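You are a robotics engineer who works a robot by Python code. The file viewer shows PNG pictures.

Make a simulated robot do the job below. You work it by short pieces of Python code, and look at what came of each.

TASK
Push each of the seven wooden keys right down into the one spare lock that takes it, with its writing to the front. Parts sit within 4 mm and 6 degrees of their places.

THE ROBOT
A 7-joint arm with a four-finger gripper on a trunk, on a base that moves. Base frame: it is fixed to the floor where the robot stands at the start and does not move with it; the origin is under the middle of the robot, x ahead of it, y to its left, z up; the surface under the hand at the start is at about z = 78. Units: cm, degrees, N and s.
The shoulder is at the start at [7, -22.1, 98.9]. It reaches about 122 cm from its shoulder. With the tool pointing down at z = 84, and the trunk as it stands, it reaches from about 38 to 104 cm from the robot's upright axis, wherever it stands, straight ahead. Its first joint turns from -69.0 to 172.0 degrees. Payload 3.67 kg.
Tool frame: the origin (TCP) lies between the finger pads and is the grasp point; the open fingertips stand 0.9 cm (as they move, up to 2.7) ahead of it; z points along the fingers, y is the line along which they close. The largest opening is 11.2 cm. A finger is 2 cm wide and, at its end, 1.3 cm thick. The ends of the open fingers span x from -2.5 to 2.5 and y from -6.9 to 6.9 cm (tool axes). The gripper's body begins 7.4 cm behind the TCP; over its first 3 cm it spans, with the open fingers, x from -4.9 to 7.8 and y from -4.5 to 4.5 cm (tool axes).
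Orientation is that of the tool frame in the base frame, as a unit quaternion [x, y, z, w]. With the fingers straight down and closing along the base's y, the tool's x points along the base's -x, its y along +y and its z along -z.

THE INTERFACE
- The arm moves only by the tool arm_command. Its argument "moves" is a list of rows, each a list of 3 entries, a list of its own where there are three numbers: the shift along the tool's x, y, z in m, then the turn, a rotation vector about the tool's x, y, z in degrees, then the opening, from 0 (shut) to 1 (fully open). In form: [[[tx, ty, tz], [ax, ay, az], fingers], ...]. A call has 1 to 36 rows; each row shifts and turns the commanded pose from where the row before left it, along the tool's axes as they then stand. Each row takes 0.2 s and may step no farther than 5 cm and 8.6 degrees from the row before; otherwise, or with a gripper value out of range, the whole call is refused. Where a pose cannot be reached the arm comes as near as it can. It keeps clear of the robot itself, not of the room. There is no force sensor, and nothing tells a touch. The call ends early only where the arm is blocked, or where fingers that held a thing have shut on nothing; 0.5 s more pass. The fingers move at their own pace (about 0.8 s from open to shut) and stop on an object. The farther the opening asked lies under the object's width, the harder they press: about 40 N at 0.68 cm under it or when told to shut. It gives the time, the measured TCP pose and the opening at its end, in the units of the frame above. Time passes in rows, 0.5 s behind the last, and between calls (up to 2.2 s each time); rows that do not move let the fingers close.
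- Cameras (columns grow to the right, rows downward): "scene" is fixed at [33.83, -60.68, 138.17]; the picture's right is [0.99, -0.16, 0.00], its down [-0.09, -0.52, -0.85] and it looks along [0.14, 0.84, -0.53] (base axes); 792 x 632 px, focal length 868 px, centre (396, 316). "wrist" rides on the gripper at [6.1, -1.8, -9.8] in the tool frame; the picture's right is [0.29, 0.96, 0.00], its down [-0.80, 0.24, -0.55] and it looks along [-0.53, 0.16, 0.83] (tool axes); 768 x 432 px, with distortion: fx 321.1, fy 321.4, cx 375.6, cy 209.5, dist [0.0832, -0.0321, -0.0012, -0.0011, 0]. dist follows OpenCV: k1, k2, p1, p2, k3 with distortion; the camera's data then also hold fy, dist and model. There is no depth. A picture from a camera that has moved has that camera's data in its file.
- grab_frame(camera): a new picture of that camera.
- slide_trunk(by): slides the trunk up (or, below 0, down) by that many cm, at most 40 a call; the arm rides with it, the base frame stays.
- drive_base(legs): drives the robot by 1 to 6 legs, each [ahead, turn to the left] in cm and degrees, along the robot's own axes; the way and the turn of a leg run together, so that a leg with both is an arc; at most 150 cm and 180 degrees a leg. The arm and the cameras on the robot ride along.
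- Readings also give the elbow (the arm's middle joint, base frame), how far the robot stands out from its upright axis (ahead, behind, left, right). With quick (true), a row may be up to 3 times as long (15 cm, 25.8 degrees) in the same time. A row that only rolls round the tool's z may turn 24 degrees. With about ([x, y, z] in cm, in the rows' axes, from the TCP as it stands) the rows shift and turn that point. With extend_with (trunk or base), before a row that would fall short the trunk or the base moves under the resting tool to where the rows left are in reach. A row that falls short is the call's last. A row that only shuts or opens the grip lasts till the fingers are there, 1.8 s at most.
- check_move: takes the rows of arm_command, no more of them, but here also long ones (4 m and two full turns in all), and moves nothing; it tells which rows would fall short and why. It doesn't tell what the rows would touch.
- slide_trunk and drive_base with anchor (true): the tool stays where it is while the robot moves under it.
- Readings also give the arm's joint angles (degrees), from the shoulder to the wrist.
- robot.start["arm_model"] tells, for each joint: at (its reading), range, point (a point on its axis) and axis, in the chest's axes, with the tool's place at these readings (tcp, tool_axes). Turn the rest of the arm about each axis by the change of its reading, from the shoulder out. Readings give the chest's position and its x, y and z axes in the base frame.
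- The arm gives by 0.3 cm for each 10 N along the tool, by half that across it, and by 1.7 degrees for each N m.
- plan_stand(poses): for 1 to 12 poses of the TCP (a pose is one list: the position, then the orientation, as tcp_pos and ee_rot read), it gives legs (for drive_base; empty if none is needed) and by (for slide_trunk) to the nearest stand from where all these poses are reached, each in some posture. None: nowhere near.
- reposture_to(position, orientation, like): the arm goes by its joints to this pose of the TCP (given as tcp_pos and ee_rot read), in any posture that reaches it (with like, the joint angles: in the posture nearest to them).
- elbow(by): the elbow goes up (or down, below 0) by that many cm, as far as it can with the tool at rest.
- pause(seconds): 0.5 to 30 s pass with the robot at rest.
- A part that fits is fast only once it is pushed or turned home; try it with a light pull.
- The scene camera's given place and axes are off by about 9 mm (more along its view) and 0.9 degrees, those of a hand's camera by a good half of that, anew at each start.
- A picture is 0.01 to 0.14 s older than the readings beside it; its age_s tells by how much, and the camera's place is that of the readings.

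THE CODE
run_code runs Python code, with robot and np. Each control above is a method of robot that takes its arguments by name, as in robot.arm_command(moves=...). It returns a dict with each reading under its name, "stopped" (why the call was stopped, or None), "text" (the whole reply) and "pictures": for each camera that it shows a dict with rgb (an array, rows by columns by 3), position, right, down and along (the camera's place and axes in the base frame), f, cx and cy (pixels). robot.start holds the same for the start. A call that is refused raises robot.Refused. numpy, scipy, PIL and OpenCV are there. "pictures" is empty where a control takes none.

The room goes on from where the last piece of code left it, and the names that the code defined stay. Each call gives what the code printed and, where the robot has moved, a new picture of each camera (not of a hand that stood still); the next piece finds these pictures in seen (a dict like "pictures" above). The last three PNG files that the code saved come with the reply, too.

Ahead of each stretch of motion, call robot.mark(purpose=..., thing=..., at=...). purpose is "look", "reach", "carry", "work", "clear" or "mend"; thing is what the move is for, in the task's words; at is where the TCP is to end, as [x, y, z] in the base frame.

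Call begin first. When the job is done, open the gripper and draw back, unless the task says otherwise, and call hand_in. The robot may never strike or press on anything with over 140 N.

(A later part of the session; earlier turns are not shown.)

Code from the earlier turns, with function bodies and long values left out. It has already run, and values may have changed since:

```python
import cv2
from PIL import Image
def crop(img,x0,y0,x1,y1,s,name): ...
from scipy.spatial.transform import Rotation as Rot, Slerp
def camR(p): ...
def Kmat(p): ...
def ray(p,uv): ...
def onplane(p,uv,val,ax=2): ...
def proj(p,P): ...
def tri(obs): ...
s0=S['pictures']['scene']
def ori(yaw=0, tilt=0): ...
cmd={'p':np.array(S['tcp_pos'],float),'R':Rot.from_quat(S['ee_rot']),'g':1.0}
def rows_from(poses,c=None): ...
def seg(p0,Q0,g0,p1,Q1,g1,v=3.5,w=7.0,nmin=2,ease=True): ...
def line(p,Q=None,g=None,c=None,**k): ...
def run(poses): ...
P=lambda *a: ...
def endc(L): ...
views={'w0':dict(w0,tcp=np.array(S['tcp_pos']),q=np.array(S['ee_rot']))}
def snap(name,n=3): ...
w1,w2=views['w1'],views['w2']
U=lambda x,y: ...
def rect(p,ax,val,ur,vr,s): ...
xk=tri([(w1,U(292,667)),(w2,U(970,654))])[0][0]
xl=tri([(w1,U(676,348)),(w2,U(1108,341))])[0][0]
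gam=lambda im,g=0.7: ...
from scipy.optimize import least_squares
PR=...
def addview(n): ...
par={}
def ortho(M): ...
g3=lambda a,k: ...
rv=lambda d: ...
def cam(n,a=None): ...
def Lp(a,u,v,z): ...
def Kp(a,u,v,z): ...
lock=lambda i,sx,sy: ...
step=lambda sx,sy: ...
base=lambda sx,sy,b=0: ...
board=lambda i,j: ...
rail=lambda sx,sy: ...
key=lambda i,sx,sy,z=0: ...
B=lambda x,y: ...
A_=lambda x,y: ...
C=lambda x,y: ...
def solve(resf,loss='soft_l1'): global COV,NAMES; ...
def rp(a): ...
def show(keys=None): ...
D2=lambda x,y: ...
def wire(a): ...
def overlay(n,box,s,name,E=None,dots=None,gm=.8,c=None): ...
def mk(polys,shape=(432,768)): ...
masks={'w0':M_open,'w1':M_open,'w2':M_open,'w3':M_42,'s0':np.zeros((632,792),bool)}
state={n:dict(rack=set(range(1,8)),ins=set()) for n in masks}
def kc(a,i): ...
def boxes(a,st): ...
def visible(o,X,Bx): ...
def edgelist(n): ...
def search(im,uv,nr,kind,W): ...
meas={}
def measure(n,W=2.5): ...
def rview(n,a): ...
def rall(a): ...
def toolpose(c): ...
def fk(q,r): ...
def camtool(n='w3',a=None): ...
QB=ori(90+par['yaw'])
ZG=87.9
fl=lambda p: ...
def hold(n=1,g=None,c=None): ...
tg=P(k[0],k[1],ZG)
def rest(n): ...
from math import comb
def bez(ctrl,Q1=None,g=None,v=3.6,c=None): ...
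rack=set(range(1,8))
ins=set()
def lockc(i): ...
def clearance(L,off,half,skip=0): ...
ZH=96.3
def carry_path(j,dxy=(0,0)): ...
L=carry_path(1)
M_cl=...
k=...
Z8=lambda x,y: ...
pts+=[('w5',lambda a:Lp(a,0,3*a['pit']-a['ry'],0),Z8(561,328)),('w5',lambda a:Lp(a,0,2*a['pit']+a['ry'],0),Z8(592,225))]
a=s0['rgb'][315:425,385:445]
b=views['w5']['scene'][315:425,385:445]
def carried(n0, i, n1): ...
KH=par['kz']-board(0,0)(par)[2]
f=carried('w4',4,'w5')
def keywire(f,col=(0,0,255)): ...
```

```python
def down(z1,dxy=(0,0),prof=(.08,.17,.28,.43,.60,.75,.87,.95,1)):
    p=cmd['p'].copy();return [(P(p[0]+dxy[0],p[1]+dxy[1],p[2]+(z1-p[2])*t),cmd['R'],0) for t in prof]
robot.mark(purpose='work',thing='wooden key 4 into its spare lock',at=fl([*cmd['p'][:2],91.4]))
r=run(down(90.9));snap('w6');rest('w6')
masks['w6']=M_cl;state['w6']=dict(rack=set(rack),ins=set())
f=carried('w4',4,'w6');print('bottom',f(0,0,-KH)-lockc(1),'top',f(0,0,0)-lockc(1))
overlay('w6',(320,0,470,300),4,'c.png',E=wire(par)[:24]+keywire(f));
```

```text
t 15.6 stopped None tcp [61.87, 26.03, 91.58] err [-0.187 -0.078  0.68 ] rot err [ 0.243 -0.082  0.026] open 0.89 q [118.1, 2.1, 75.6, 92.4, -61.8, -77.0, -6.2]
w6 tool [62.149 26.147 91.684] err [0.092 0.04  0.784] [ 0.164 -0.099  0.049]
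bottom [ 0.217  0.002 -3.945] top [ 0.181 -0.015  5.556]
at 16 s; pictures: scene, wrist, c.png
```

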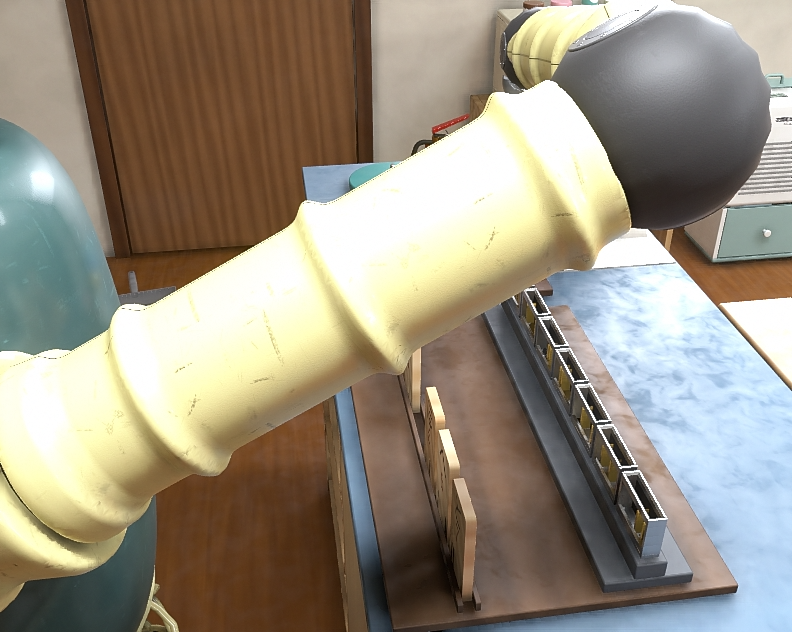

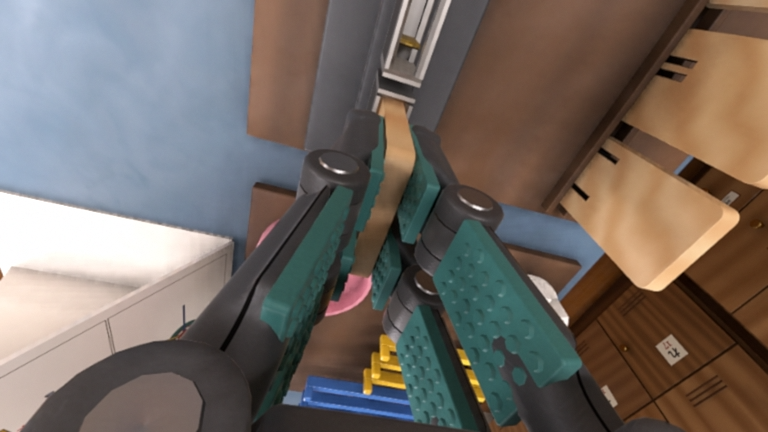

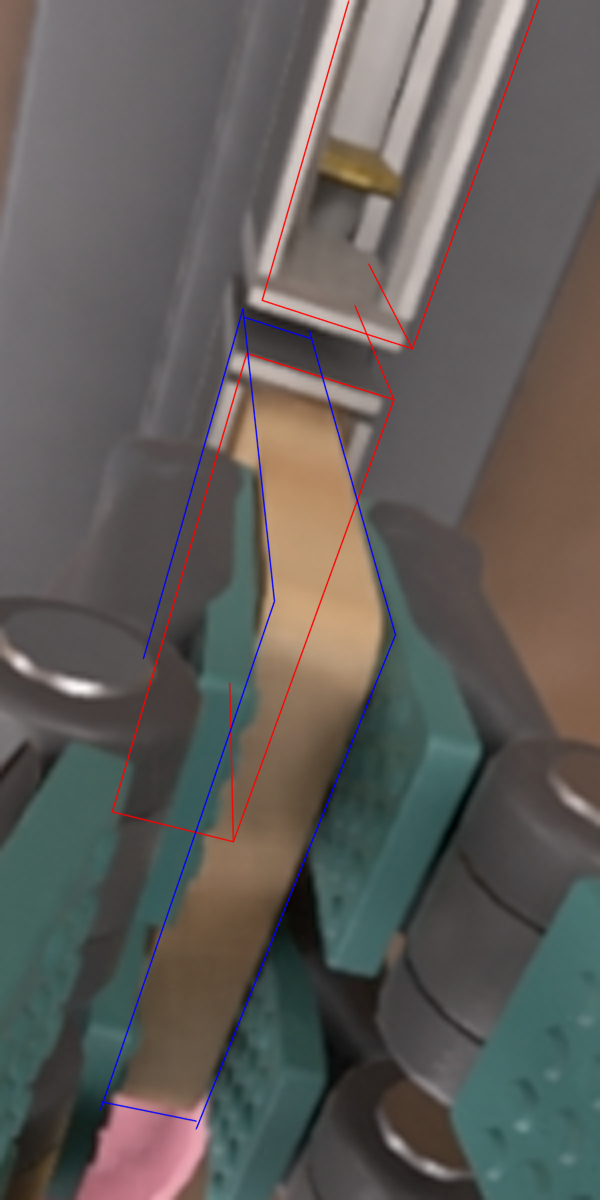

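```python
def addview(n):
    for i in range(3):
        PR[n+'t%d'%i]=(0,.09);PR[n+'r%d'%i]=(0,.08)
    for k in PR: par.setdefault(k,PR[k][0])
for n in masks:
    if n[0]=='w': addview(n)
def local(n,Ws=(4.5,2.5,1.8)):
    ks=[n+s+str(i) for s in'tr' for i in range(3)];sg=np.array([PR[k][1] for k in ks])
    for W in Ws:
        measure(n,W)
        def f(x):
            r=rview(n,{**par,**dict(zip(ks,x))})/.35
            return np.r_[np.sign(r)*np.sqrt(8*(np.sqrt(1+r*r/4)-1)),x/sg]
        s=least_squares(f,[par[k] for k in ks]);par.update(zip(ks,s.x))
    print(n,'edges',len(meas[n]),'rms %.2f'%np.sqrt((rview(n,par)**2).mean()),s.x)
par['w6t0']=-.15
local('w6');sd=solve(rall)
for n in('w5','w6'):
    f=carried('w4',4,n);print(n,'bottom',f(0,0,-9.5)-lockc(1),'top',f(0,0,0)-lockc(1))
print('KH',par['kz']-board(0,0)(par)[2]);show(['lx','ly','lz','yaw','kx','ky','kz','lh','sh','bh'])
Z7=lambda x,y:((x-3)/7,60+(y-3)/7)
c=cam('w3')
print('floor/back wall',onplane(c,[Z7(630,600),Z7(660,768)],lockc(3)[0]+.5,0)-lockc(3))
print('window sill',onplane(c,[Z7(692,255),Z7(788,825)],lockc(3)[0]-.8,0)-lockc(3))
print('window top',onplane(c,[Z7(410,362),Z7(556,978)],lockc(3)[0]-.8,0)-lockc(3))
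print('lock foot',onplane(c,[Z7(755,195),Z7(845,825)],lockc(3)[0]-.8,0)-lockc(3))
X=[[xl,33-700/55,90-324/55],[xl,33-1000/55,90-316/55]]
print('floor w2',onplane(cam('w2'),proj(w2,X),lockc(2)[0]+.5,0)-lockc(2))
print('slot top',onplane(cam('w2'),proj(w2,[[xk,33-750/55,91-452/55]]),key(2,-1,0)(par)[0],0)-key(2,0,0)(par))
def ruler(n,x,j,name):
    l=lockc(j);im=gam(rect(cam(n),0,l[0]+x,(l[1]+4,l[1]-4),(l[2]+1,l[2]-6),90)).copy()
    for z in np.arange(0,5.1,1): cv2.line(im,(0,int((1+z)*90)),(720,int((1+z)*90)),(255,0,0),1)
    return im
Image.fromarray(np.vstack([np.hstack([ruler('w3',.5,3,0),ruler('w3',-.8,3,0)]),np.hstack([ruler('w2',.5,3,0),ruler('w2',-.8,3,0)])])).save('a.png')
```

```text
w6 edges 7 rms 0.33 [-0.137  0.018 -0.22   0.012  0.078  0.045]
w5 bottom [-0.006  0.029  0.593] top [-0.009  0.01  10.093]
w6 bottom [ 0.071  0.027 -4.184] top [0.045 0.008 5.316]
KH 9.482587500197894
lx=61.869(0.065)  ly=6.994(0.068)  lz=87.171(0.262)  yaw=-0.240(0.127)  kx=46.335(0.060)  ky=7.035(0.059)  kz=89.037(0.262)  lh=4.617(0.032)  sh=1.759(0.030)  bh=1.240(0.038)
floor/back wall [[ 0.5    0.956 -4.004]
 [ 0.5    2.629 -3.954]]
window sill [[-0.8   -2.627 -3.551]
 [-0.8    2.606 -3.49 ]]
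window top [[-0.8   -2.611 -0.76 ]
 [-0.8    2.548 -0.729]]
lock foot [[-0.8   -2.91  -4.357]
 [-0.8    2.993 -4.203]]
floor w2 [[ 0.5    0.72  -4.115]
 [ 0.5   -4.957 -3.998]]
slot top [[-0.456 -0.349 -6.738]]
at 16 s; pictures: a.png
```

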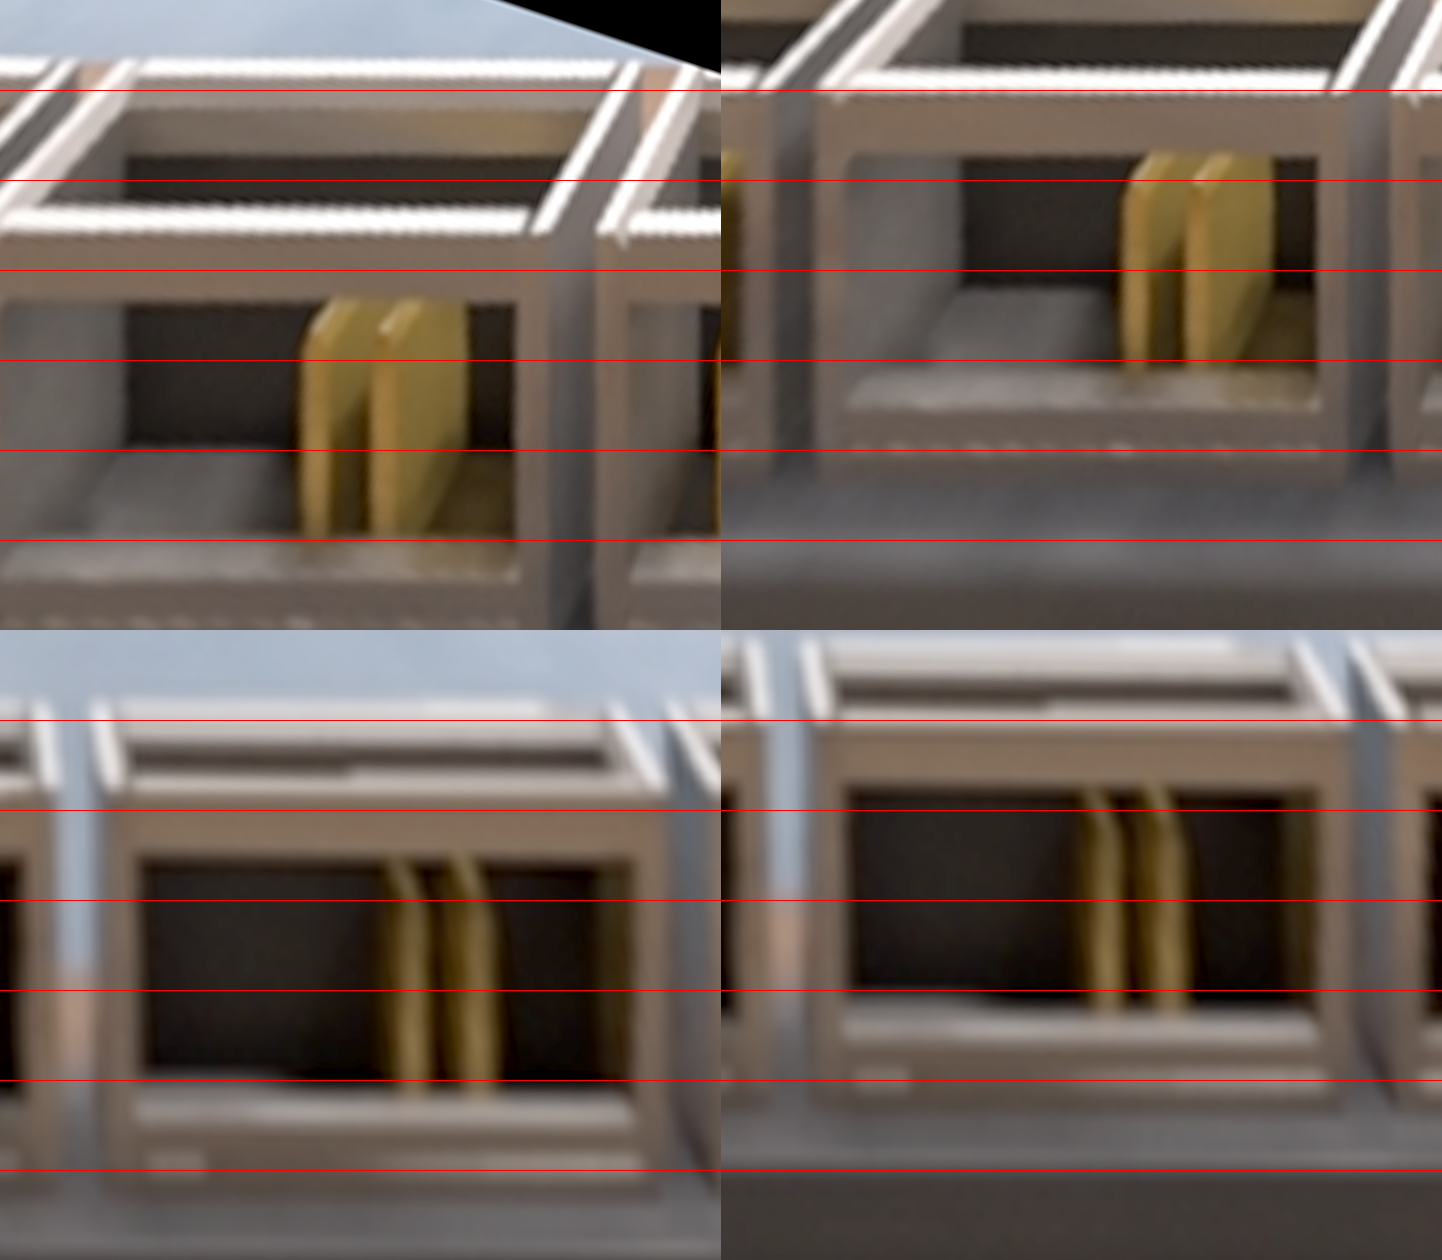

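```python
robot.mark(purpose='work',thing='wooden key 4, light pull to check it is home',at=fl([*cmd['p'][:2],91.7]))
r=run(down(91.92,prof=(.6,1)));snap('w7');rest('w7')
def reg(n):
    masks[n]=M_cl;state[n]=dict(rack=set(rack),ins=set(ins));addview(n);local(n)
reg('w7');f=carried('w4',4,'w7');print('bottom',f(0,0,-9.5)-lockc(1))
def flow(n0,n1,uvs,win=21):
    a,b=[cv2.cvtColor(views[n]['rgb'],cv2.COLOR_RGB2GRAY) for n in(n0,n1)]
    p=np.array(uvs,np.float32).reshape(-1,1,2);q,st,e=cv2.calcOpticalFlowPyrLK(a,b,p,None,winSize=(win,win),maxLevel=1)
    return (q-p).reshape(-1,2)
uv=[(385,76),(418,85),(409,42),(248,133),(255,184),(580,192),(608,156),(675,68),(652,288),(735,215),(412,158),(362,275)]
print(np.c_[uv,flow('w6','w7',uv,15)])
Image.fromarray(np.hstack([overlay(n,(340,40,450,180),7,None,E=[]) for n in('w6','w7')])).save('a.png')
```

```text
t 16.2 stopped None tcp [62.01, 26.0, 91.91] err [-0.047 -0.108 -0.01 ] rot err [0.    0.162 0.026] open 0.89 q [118.4, 2.1, 75.7, 92.2, -61.2, -77.3, -6.6]
w7 tool [61.933 26.096 91.936] err [-0.123 -0.012  0.016] [0.111 0.12  0.123]
w7 edges 7 rms 0.29 [ 0.139  0.059 -0.018  0.022  0.07   0.045]
bottom [ 0.058  0.017 -3.765]
[[385.     76.      0.046  -1.955]
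 [418.     85.     -0.769  -2.106]
 [409.     42.     -0.87   -1.131]
 [248.    133.      2.763  -2.111]
 [255.    184.      1.228  -2.571]
 [580.    192.     -4.661  -3.405]
 [608.    156.     -5.89   -3.228]
 [675.     68.     -7.579  -1.111]
 [652.    288.     -7.559  -6.633]
 [735.    215.    -10.399  -5.758]
 [412.    158.      0.09    0.149]
 [362.    275.     -0.742  -0.269]]
at 16 s; pictures: scene, wrist, a.png
```

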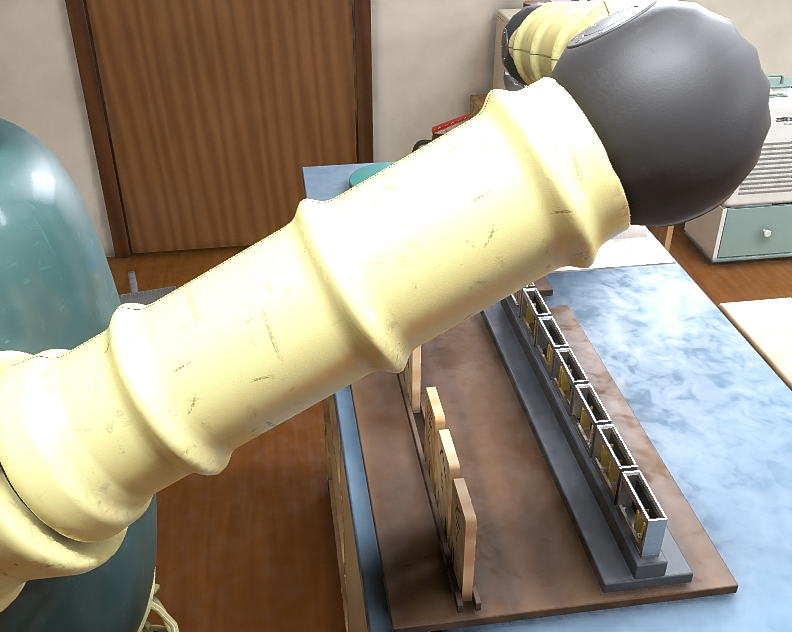

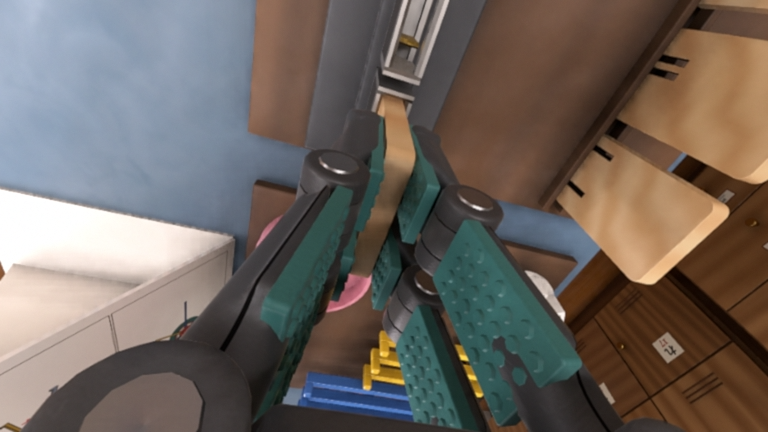

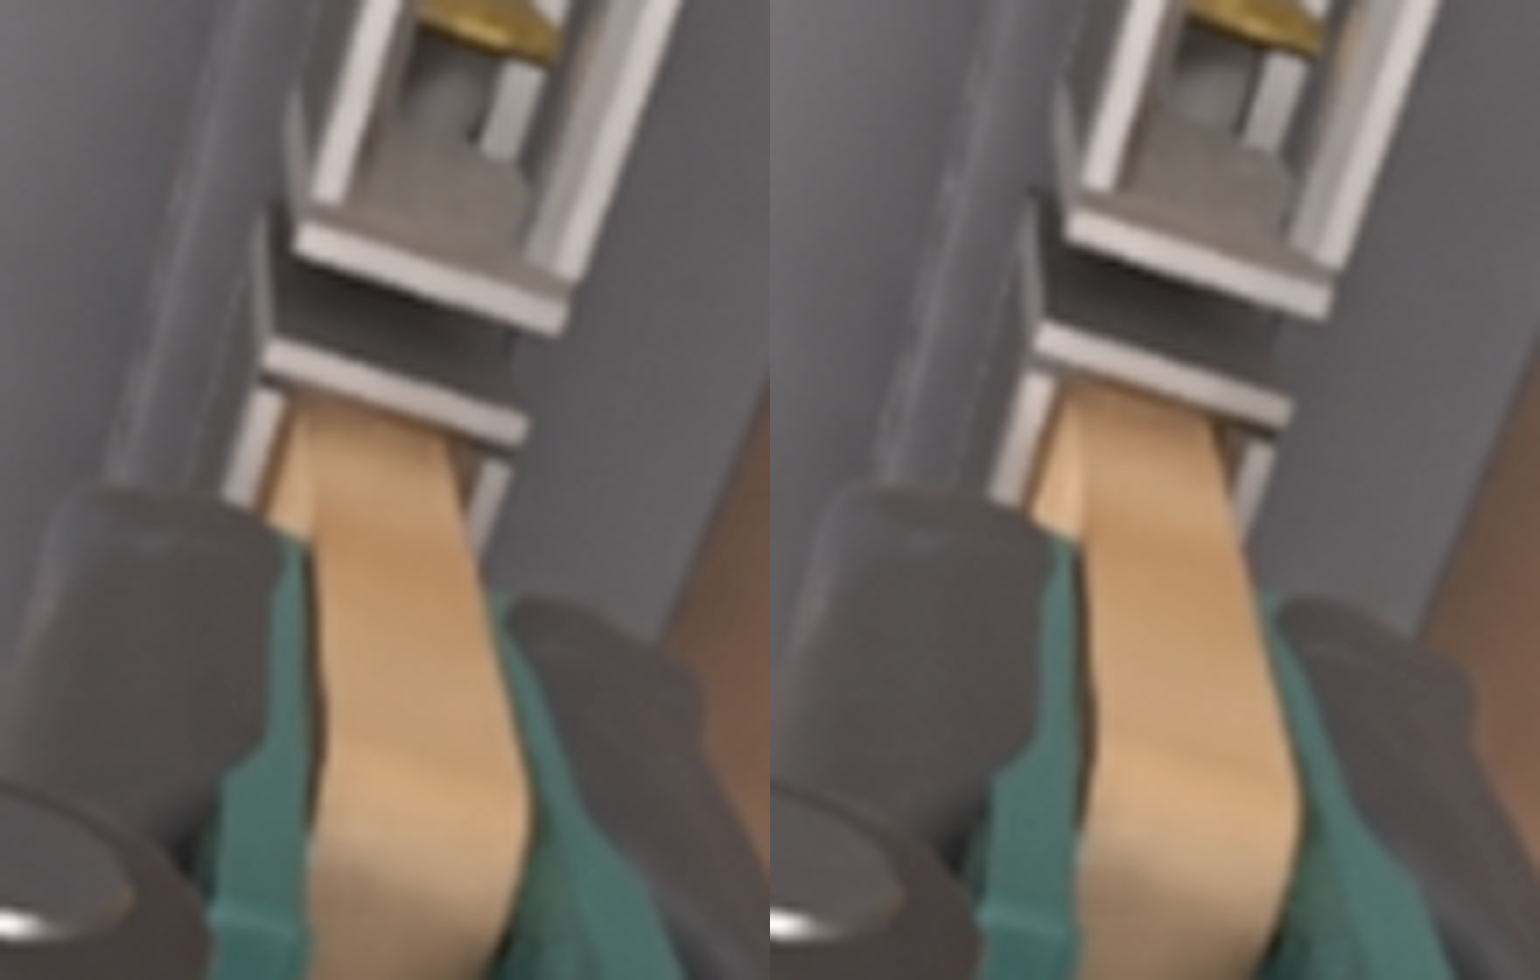

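```python
robot.mark(purpose='work',thing='wooden key 4, lift clear and press home again',at=fl([*cmd['p'][:2],91.5]))
p=cmd['p'].copy()
zs=[92.8,94.2,95.4,96.0,96.0,95.6,95.0,94.2,93.3,92.4,91.7,91.1,90.7,90.4]
r=run([(P(p[0]-.03,p[1]-.01,z),cmd['R'],0) for z in zs]);snap('w8');rest('w8')
reg('w8');f=carried('w4',4,'w8');print('bottom',f(0,0,-9.5)-lockc(1))
print(np.c_[uv,flow('w6','w8',uv,15)])
```

```text
t 19.2 stopped None tcp [61.88, 26.09, 91.47] err [-0.147 -0.008  1.07 ] rot err [ 0.08  -0.405  0.026] open 0.89 q [118.2, 2.0, 75.6, 92.5, -62.1, -77.0, -5.9]
w8 tool [61.944 26.003 91.618] err [-0.082 -0.095  1.218] [ 0.141 -0.546  0.059]
w8 edges 7 rms 0.39 [ 0.01   0.132 -0.109  0.032  0.03   0.001]
bottom [ 0.045  0.003 -4.173]
[[385.     76.     -1.42   -0.325]
 [418.     85.     -1.374  -0.271]
 [409.     42.     -0.983  -0.113]
 [248.    133.      1.835  -0.499]
 [255.    184.      0.959   0.117]
 [580.    192.      0.764   0.675]
 [608.    156.      0.401   0.267]
 [675.     68.      0.779   0.328]
 [652.    288.      0.478   1.277]
 [735.    215.      1.536   0.806]
 [412.    158.      0.651  -0.424]
 [362.    275.      0.441  -0.372]]
at 19 s; pictures: scene, wrist
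```

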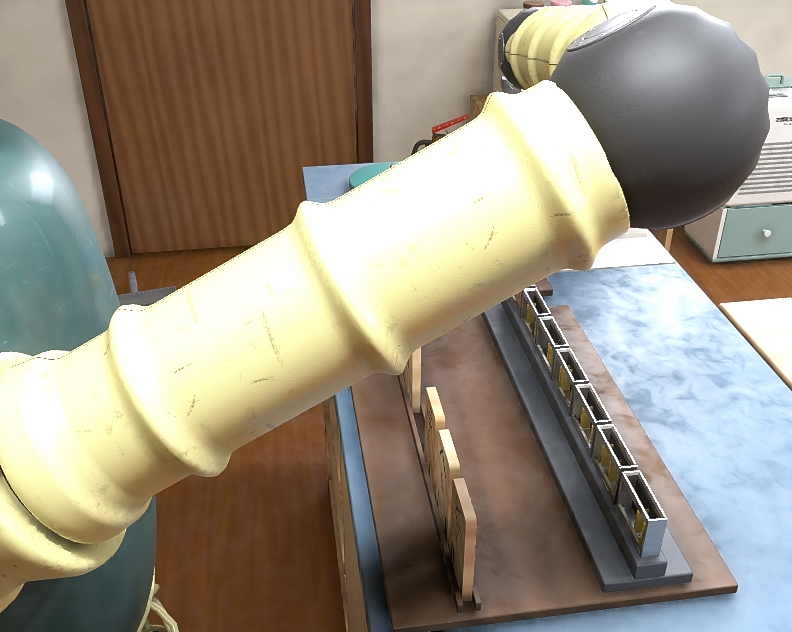

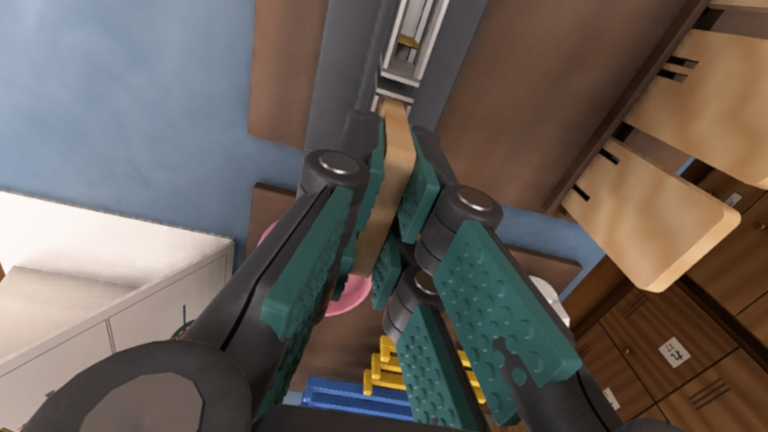

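```python
c6=cam('w6');zb=board(0,0)(par)[2]
F=[(uv_,onplane(c6,[uv_],par['lz'])[0]) for uv_ in[(385,76),(418,85),(381,91),(411,100)]]
F+=[((409,42),onplane(c6,[(409,42)],par['lz']-1.5)[0]),((248,133),onplane(c6,[(248,133)],zb)[0]),((255,184),onplane(c6,[(255,184)],zb)[0]),((579,266),onplane(c6,[(579,266)],zb)[0]),((546,209),onplane(c6,[(546,209)],zb+.5)[0])]
F+=[(uv_,onplane(c6,[uv_],key(1,1,0)(par)[0],0)[0]) for uv_ in[(580,192),(608,156),(675,68),(688,66)]]
F+=[(uv_,onplane(c6,[uv_],par['kz']-.2)[0]) for uv_ in[(652,288),(735,215)]]
F+=[((231,240),onplane(c6,[(231,240)],zb)[0]),((366,342),onplane(c6,[(366,342)],zb+3)[0])][:1]
def relpose(n):
    u=np.array([f[0] for f in F],float);X=np.array([f[1] for f in F]);u2=u+flow('w6',n,u,15);t=views['w6']['tcp']
    def res(x):
        D=rv(x[3:]);c=dict(c6);R=camR(c6)@D.T;c.update(position=t+D@(c6['position']-t)+x[:3],right=R[0],down=R[1],along=R[2]);return (proj(c,X)-u2).ravel()
    s=least_squares(res,np.zeros(6),loss='soft_l1',f_scale=.2);print(n,'cmd z',views[n]['cmd']['p'][2],'shift',s.x,'rms',res(s.x).std())
robot.mark(purpose='work',thing='wooden key 4, light pull to check it is home',at=fl([*cmd['p'][:2],91.5]))
r=run(down(91.63,prof=(.7,1)));snap('w9');rest('w9')
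for n in('w7','w8','w9'): relpose(n)
print(flow('w6','w9',uv,15)[-2:])
```

```text
t 20.1 stopped None tcp [61.94, 25.98, 91.72] err [-0.087 -0.118  0.09 ] rot err [ 0.161 -0.324  0.107] open 0.89 q [118.5, 2.1, 75.6, 92.5, -61.6, -77.0, -6.2]
w9 tool [61.961 26.066 91.786] err [-0.066 -0.032  0.156] [ 0.215 -0.228  0.047]
w7 cmd z 91.92 shift [ 0.034 -0.006  0.442 -0.05   0.256  0.082] rms 0.3165063740264641
w8 cmd z 90.4 shift [-0.086 -0.005  0.039 -0.098 -0.494 -0.071] rms 0.3036716741263427
w9 cmd z 91.63 shift [-0.061 -0.024  0.25  -0.008 -0.268 -0.055] rms 0.3705506088601833
[[ 0.708 -0.412]
 [-0.04  -0.395]]
at 20 s; pictures: scene, wrist
```

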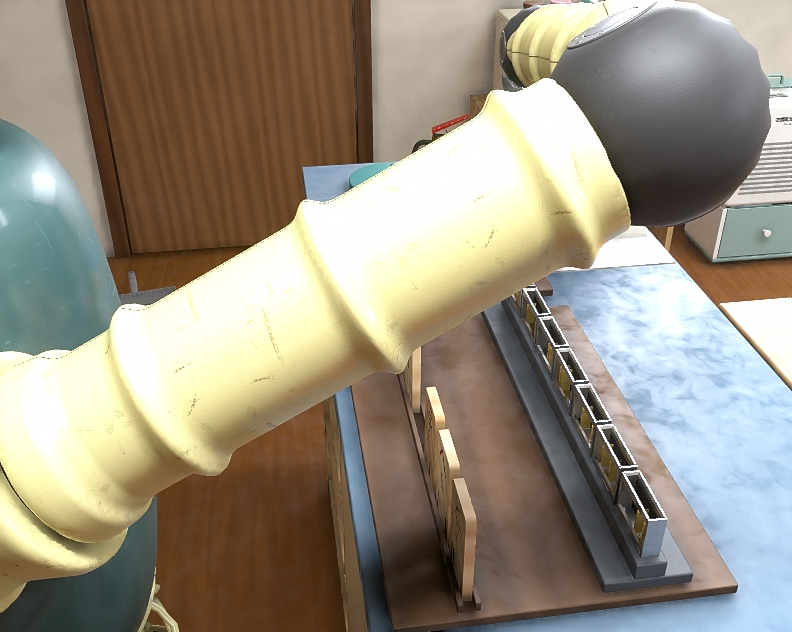

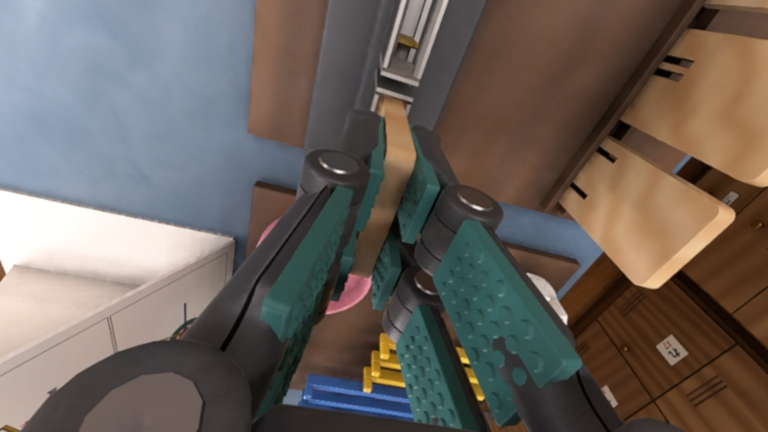

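```python
robot.mark(purpose='clear',thing='wooden key 4',at=fl([*cmd['p'][:2],97]))
r=run(hold(1,0.25));snap('w10');rest('w10');relpose('w10')
print(flow('w9','w10',[(412,158),(362,275),(405,150)],11))
Image.fromarray(np.hstack([overlay(n,(340,60,430,295),5,None,E=[]) for n in('w8','w9','w10')])).save('a.png')
def inlock(j,d): 
    return lambda sx,sy,z:Lp(par,sx*.45,(4-j)*par['pit']+sy*2.6,9.5-d+z)
reg('w10');KH=9.5
Image.fromarray(np.hstack([overlay('w10',(330,60,440,295),6,None,E=keywire(inlock(1,d))) for d in(3.96,4.18)])).save('b.png')
```

```text
t 20.6 stopped None tcp [61.97, 25.96, 91.72] err [-0.057 -0.138  0.09 ] rot err [ 0.161 -0.162  0.107] open 2.83 q [118.5, 2.1, 75.6, 92.5, -61.6, -76.9, -6.2]
w10 tool [61.979 26.053 91.78 ] err [-0.048 -0.045  0.15 ] [ 0.252 -0.21   0.04 ]
w10 cmd z 91.63 shift [-0.044 -0.032  0.172  0.063 -0.109 -0.021] rms 7.312938076661279
[[  -0.756    2.44 ]
 [  60.746   33.677]
 [-352.565  298.705]]
w10 edges 6 rms 0.39 [ 0.029  0.059 -0.087  0.018  0.005 -0.001]
at 21 s; pictures: scene, wrist, a.png, b.png
```

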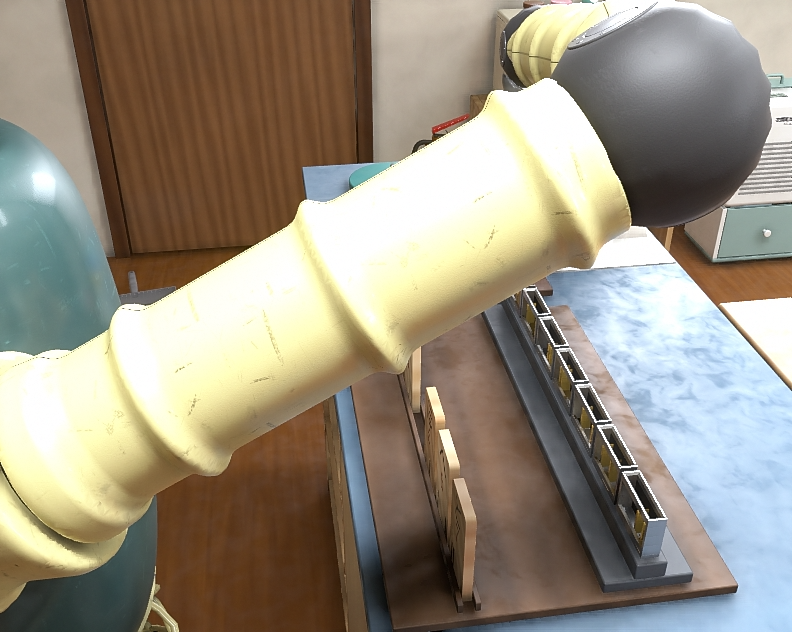

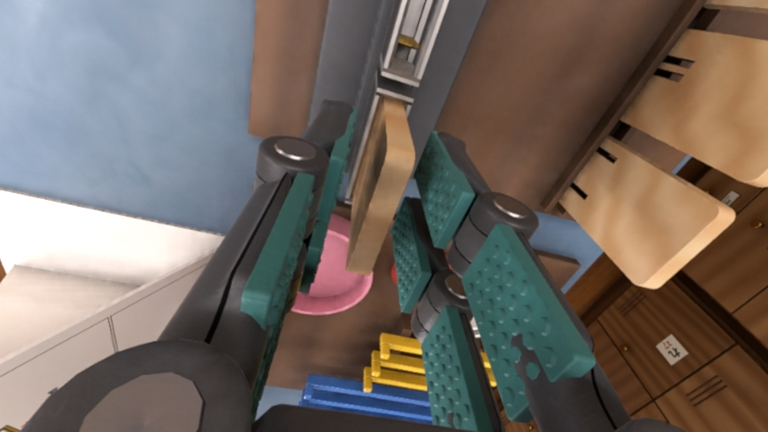

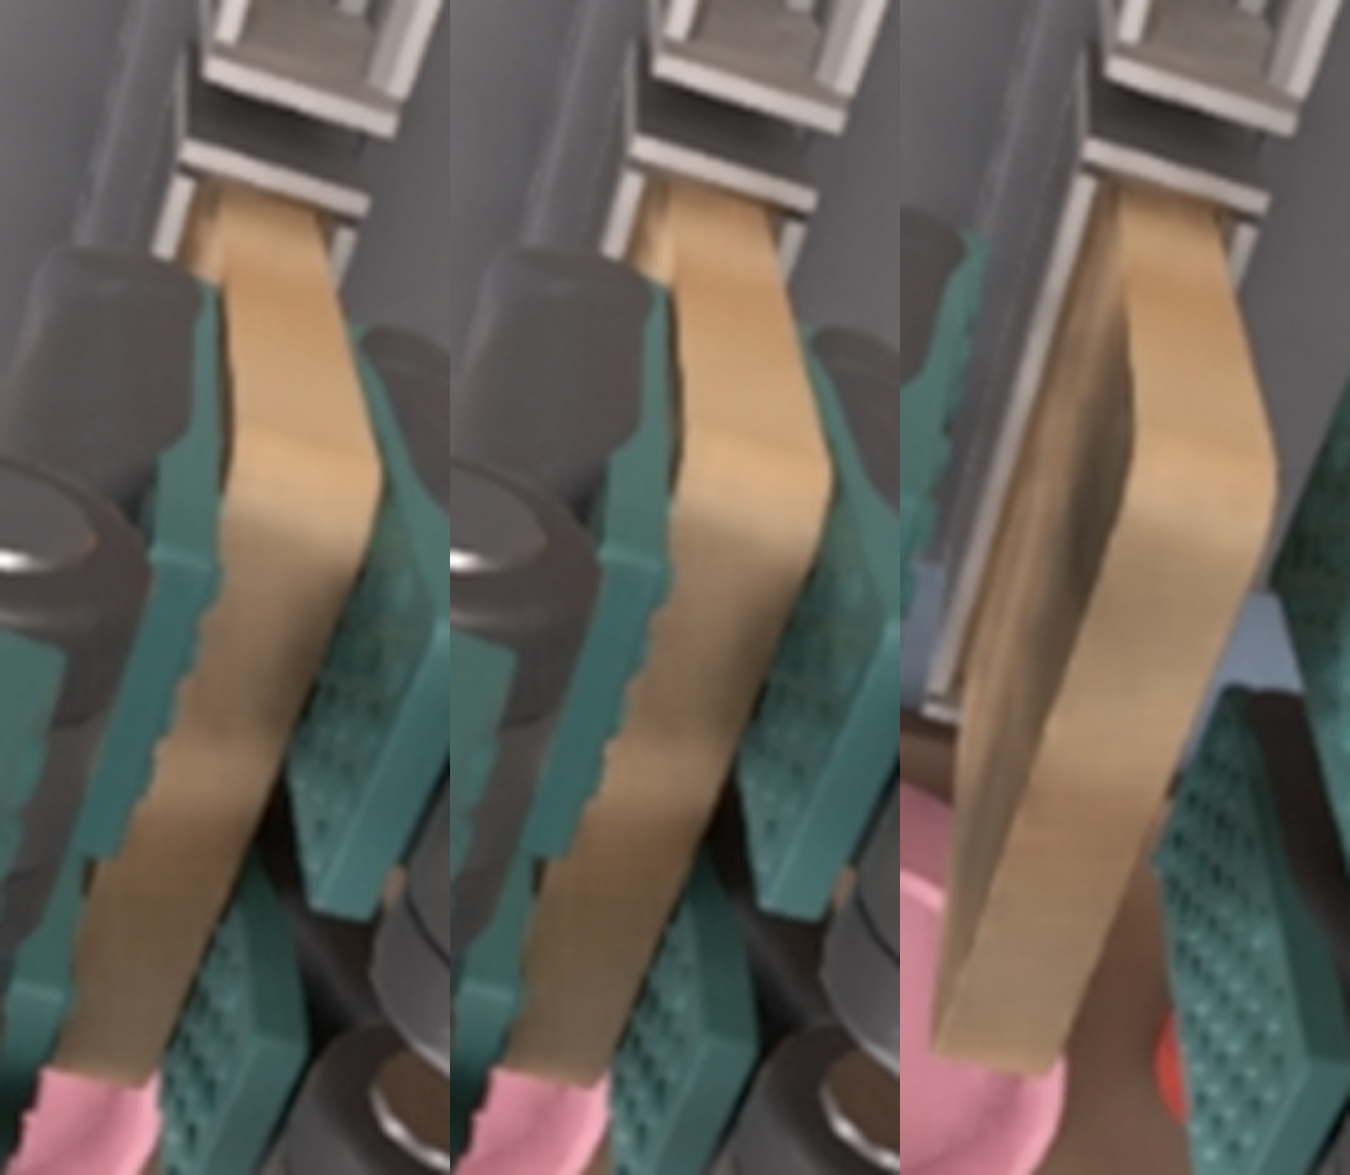

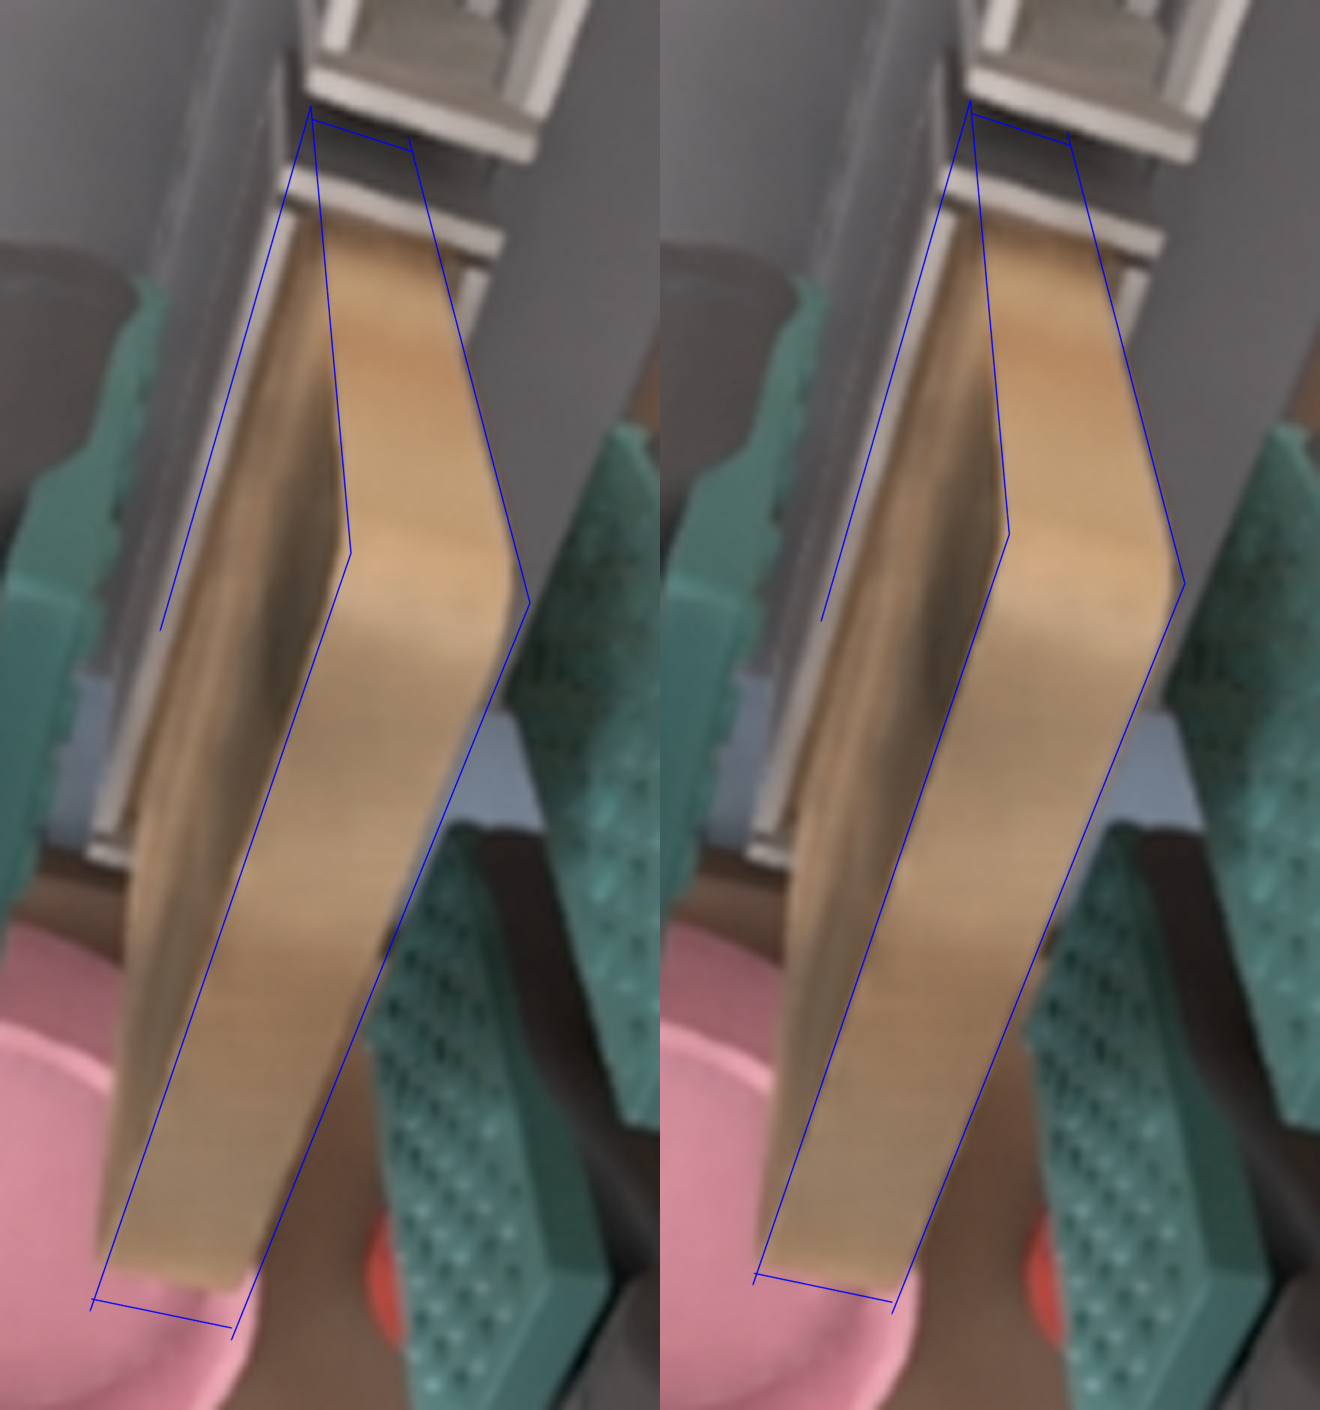

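```python
robot.mark(purpose='mend',thing='wooden key 4, press home again after the pull freed it',at=fl([*cmd['p'][:2],91.5]))
p=cmd['p'].copy()
zs=[92.6,94.2,95.5,96.2,96.1,95.7,95.1,94.3,93.4,92.5,91.8,91.3,91.0]
r=run(hold(1,0)+[(P(p[0]+.02,p[1],z),cmd['R'],0) for z in zs]);snap('w11');rest('w11');relpose('w11')
reg('w11')
# key pose in the hand, from its edges
def heldfit(n,verbose=True):
    c=camtool(n);im=views[n]['rgb'].astype(float)
    def model(x):
        D=rv([x[3],x[4],0]);return lambda u,v,z:P(x[0],x[1],x[2])+D@P(u,v,z)   # tool frame; z from key top, downward
    E=[lambda f:(f(2.6,.455,.6),f(2.6,.455,3)),lambda f:(f(2.6,.455,3),f(2.6,.455,5)),lambda f:(f(2.0,.455,0),f(.8,.455,0)),lambda f:(f(-2.48,-.25,.17),f(-2.48,.3,.17))]
    return model
Image.fromarray(np.hstack([overlay('w11',(330,60,440,295),6,None,E=keywire(inlock(1,4.18))),overlay('w6',(330,60,440,295),6,None,E=keywire(inlock(1,4.18)))])).save('b.png')
```

```text
t 24.1 stopped None tcp [61.98, 25.94, 91.7] err [-0.067 -0.158  0.7  ] rot err [ 0.404 -0.406  0.107] open 0.93 q [118.2, 2.2, 75.7, 92.5, -61.9, -76.9, -6.1]
w11 tool [62.111 26.054 91.801] err [ 0.065 -0.044  0.801] [ 0.387 -0.324  0.103]
w11 cmd z 91.0 shift [-0.029 -0.057  0.225  0.071 -0.355 -0.066] rms 0.36082648060624567
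w11 edges 7 rms 0.35 [-0.092  0.031 -0.118  0.01   0.007 -0.015]
at 24 s; pictures: scene, wrist, b.png
```

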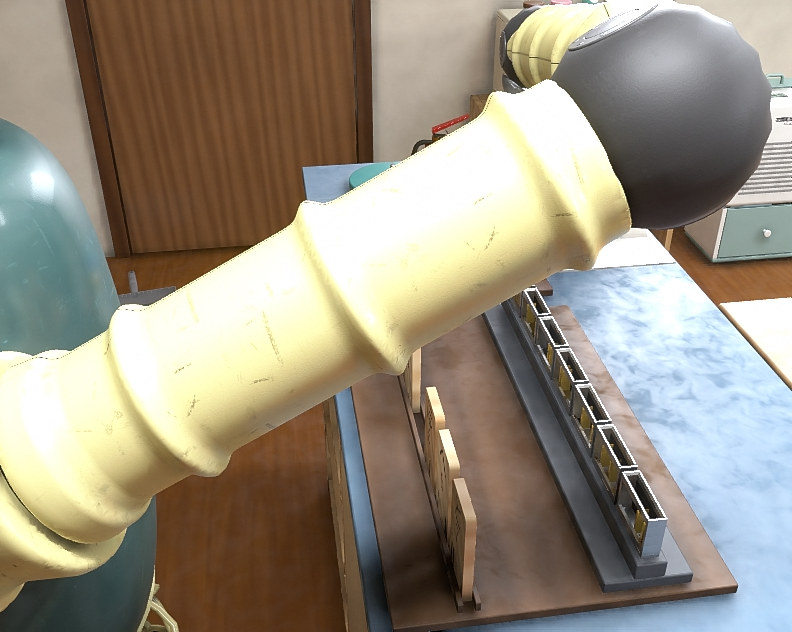

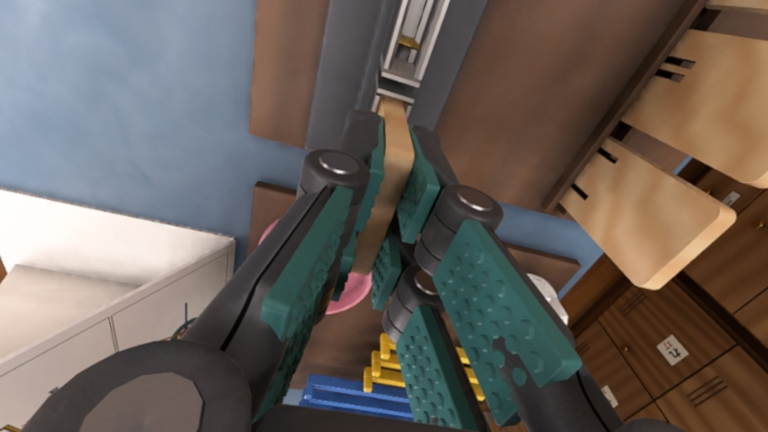

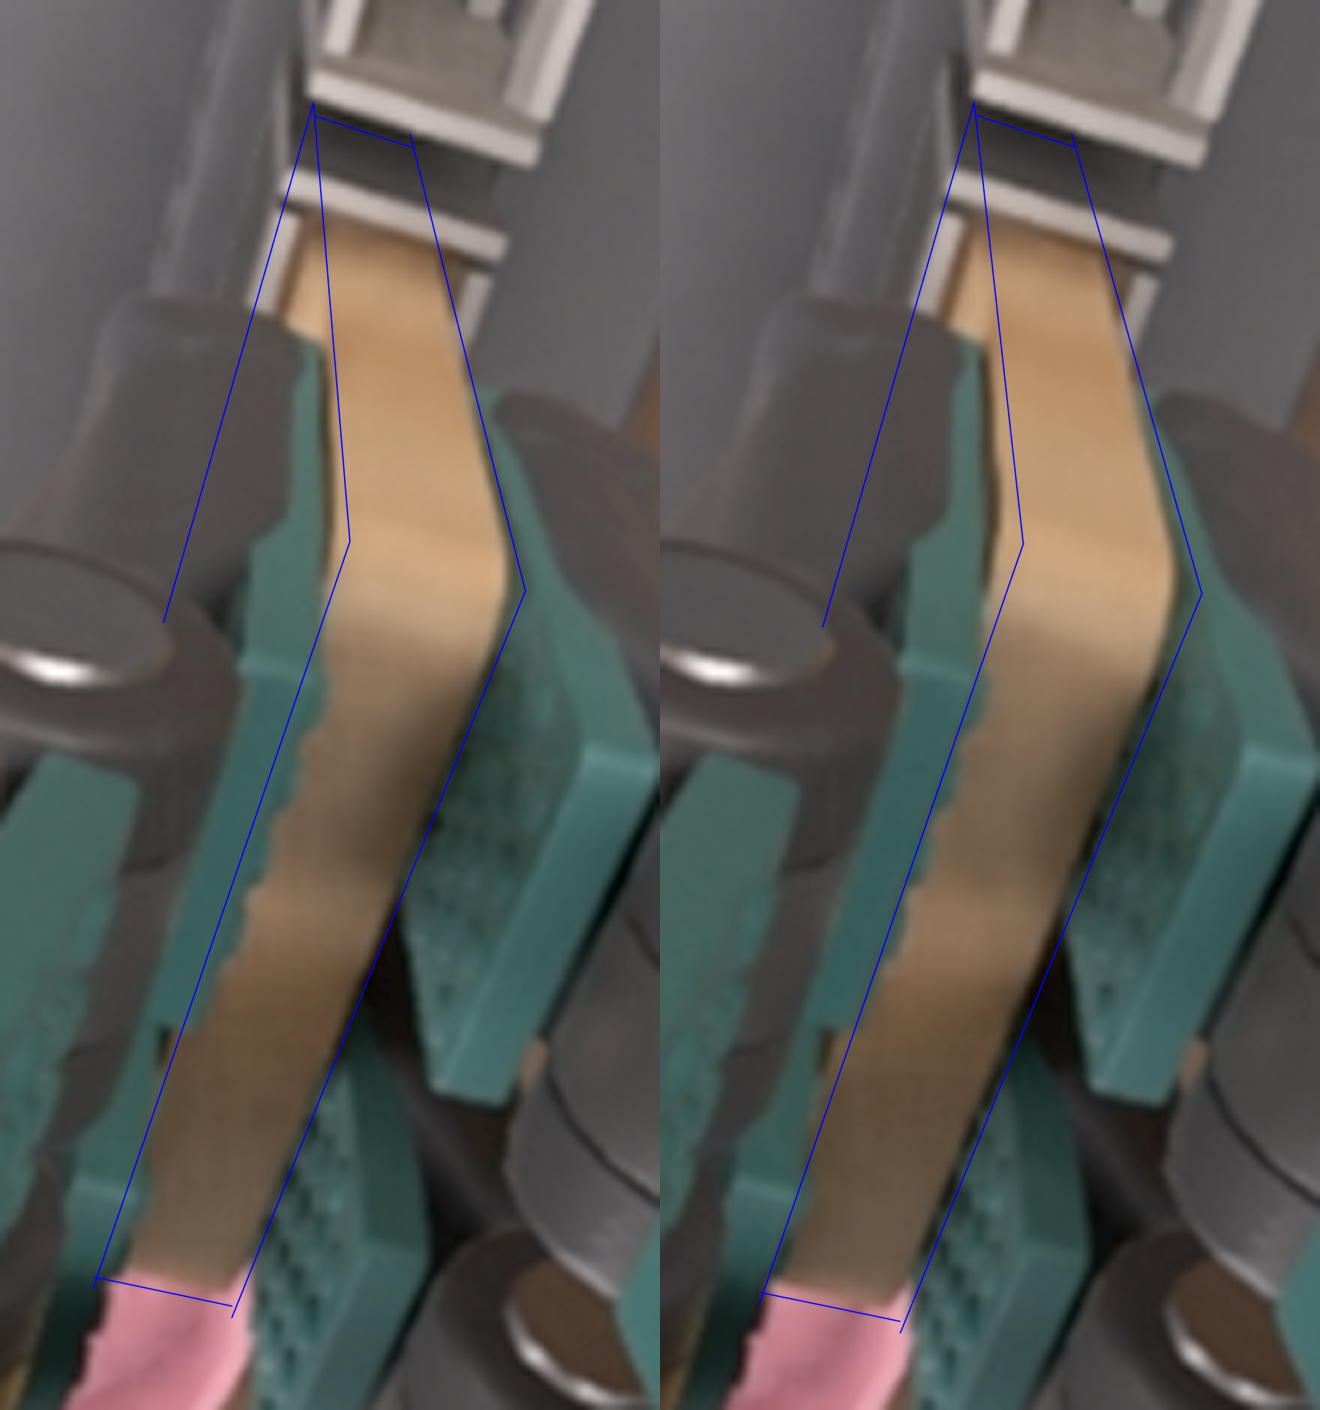

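```python
OFF=P(.06,-.05,0);OP=0.30
def fingers_clear(L): return min(clearance(L,P(s*(OP*5.6+.9),0,.2),P(.9,2.5,3)) for s in(-1,1))
def release(i,j,seat,ztop=96.3):
    p=cmd['p'].copy();robot.mark(purpose='clear',thing='wooden key %d'%i,at=fl([p[0],p[1],ztop]))
    L=[(P(p[0],p[1],seat-.3),cmd['R'],0)];L+=hold(1,OP,endc(L));L+=line([p[0],p[1],ztop],c=endc(L),v=2.5)
    r=run(L);ins.add(j);snap('r%d'%i,2);return r
def reach(i):
    k=key(i,0,0)(par)+OFF
    L=bez([(k[0],k[1],97),(k[0],k[1],95.5),(k[0],k[1],93.5),(k[0],k[1],ZG)],QB,OP,v=4.6)
    cl=fingers_clear(L);t=robot.check_move(moves=rows_from(L))['text'];print('rows',len(L),'clearance',cl,t)
    assert cl>.7 and t.startswith('every')
    robot.mark(purpose='reach',thing='wooden key %d'%i,at=fl(L[-1][0]))
    r=run(L+hold(1,OP,endc(L))+hold(1,0,endc(L)));rack.discard(i);n='g%d'%i;snap(n);rest(n);reg(n)
    print('key in hand vs first grip',flow('w4',n,[(412,158),(362,275),(390,82)],13).ravel())
    return r
release(4,1,91.65)
r=reach(6)
Image.fromarray(np.hstack([overlay(n,(330,40,450,295),5,None,E=keywire(lambda sx,sy,z,i=i:key(i,sx,sy,z)(par))) for n,i in(('w4',4),('g6',6))])).save('a.png')
Image.fromarray(views['r4']['rgb']).save('b.png')
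```

```text
t 25.7 stopped None tcp [61.89, 26.05, 96.47] err [-0.157 -0.048  0.17 ] rot err [ 0.161 -0.325  0.026] open 3.32 q [120.2, 2.6, 78.1, 90.9, -59.8, -80.4, -7.1]
rows 13 clearance 0.5770988772387476 every row is in reach
Traceback (most recent call last):
  File "code23", line 17, in <module>
    r=reach(6)
  File "code23", line 11, in reach
    assert cl>.7 and t.startswith('every')
           ^^^^^^^^^^^^^^^^^^^^^^^^^^^^^^^
AssertionError
at 26 s; pictures: scene, wrist
```

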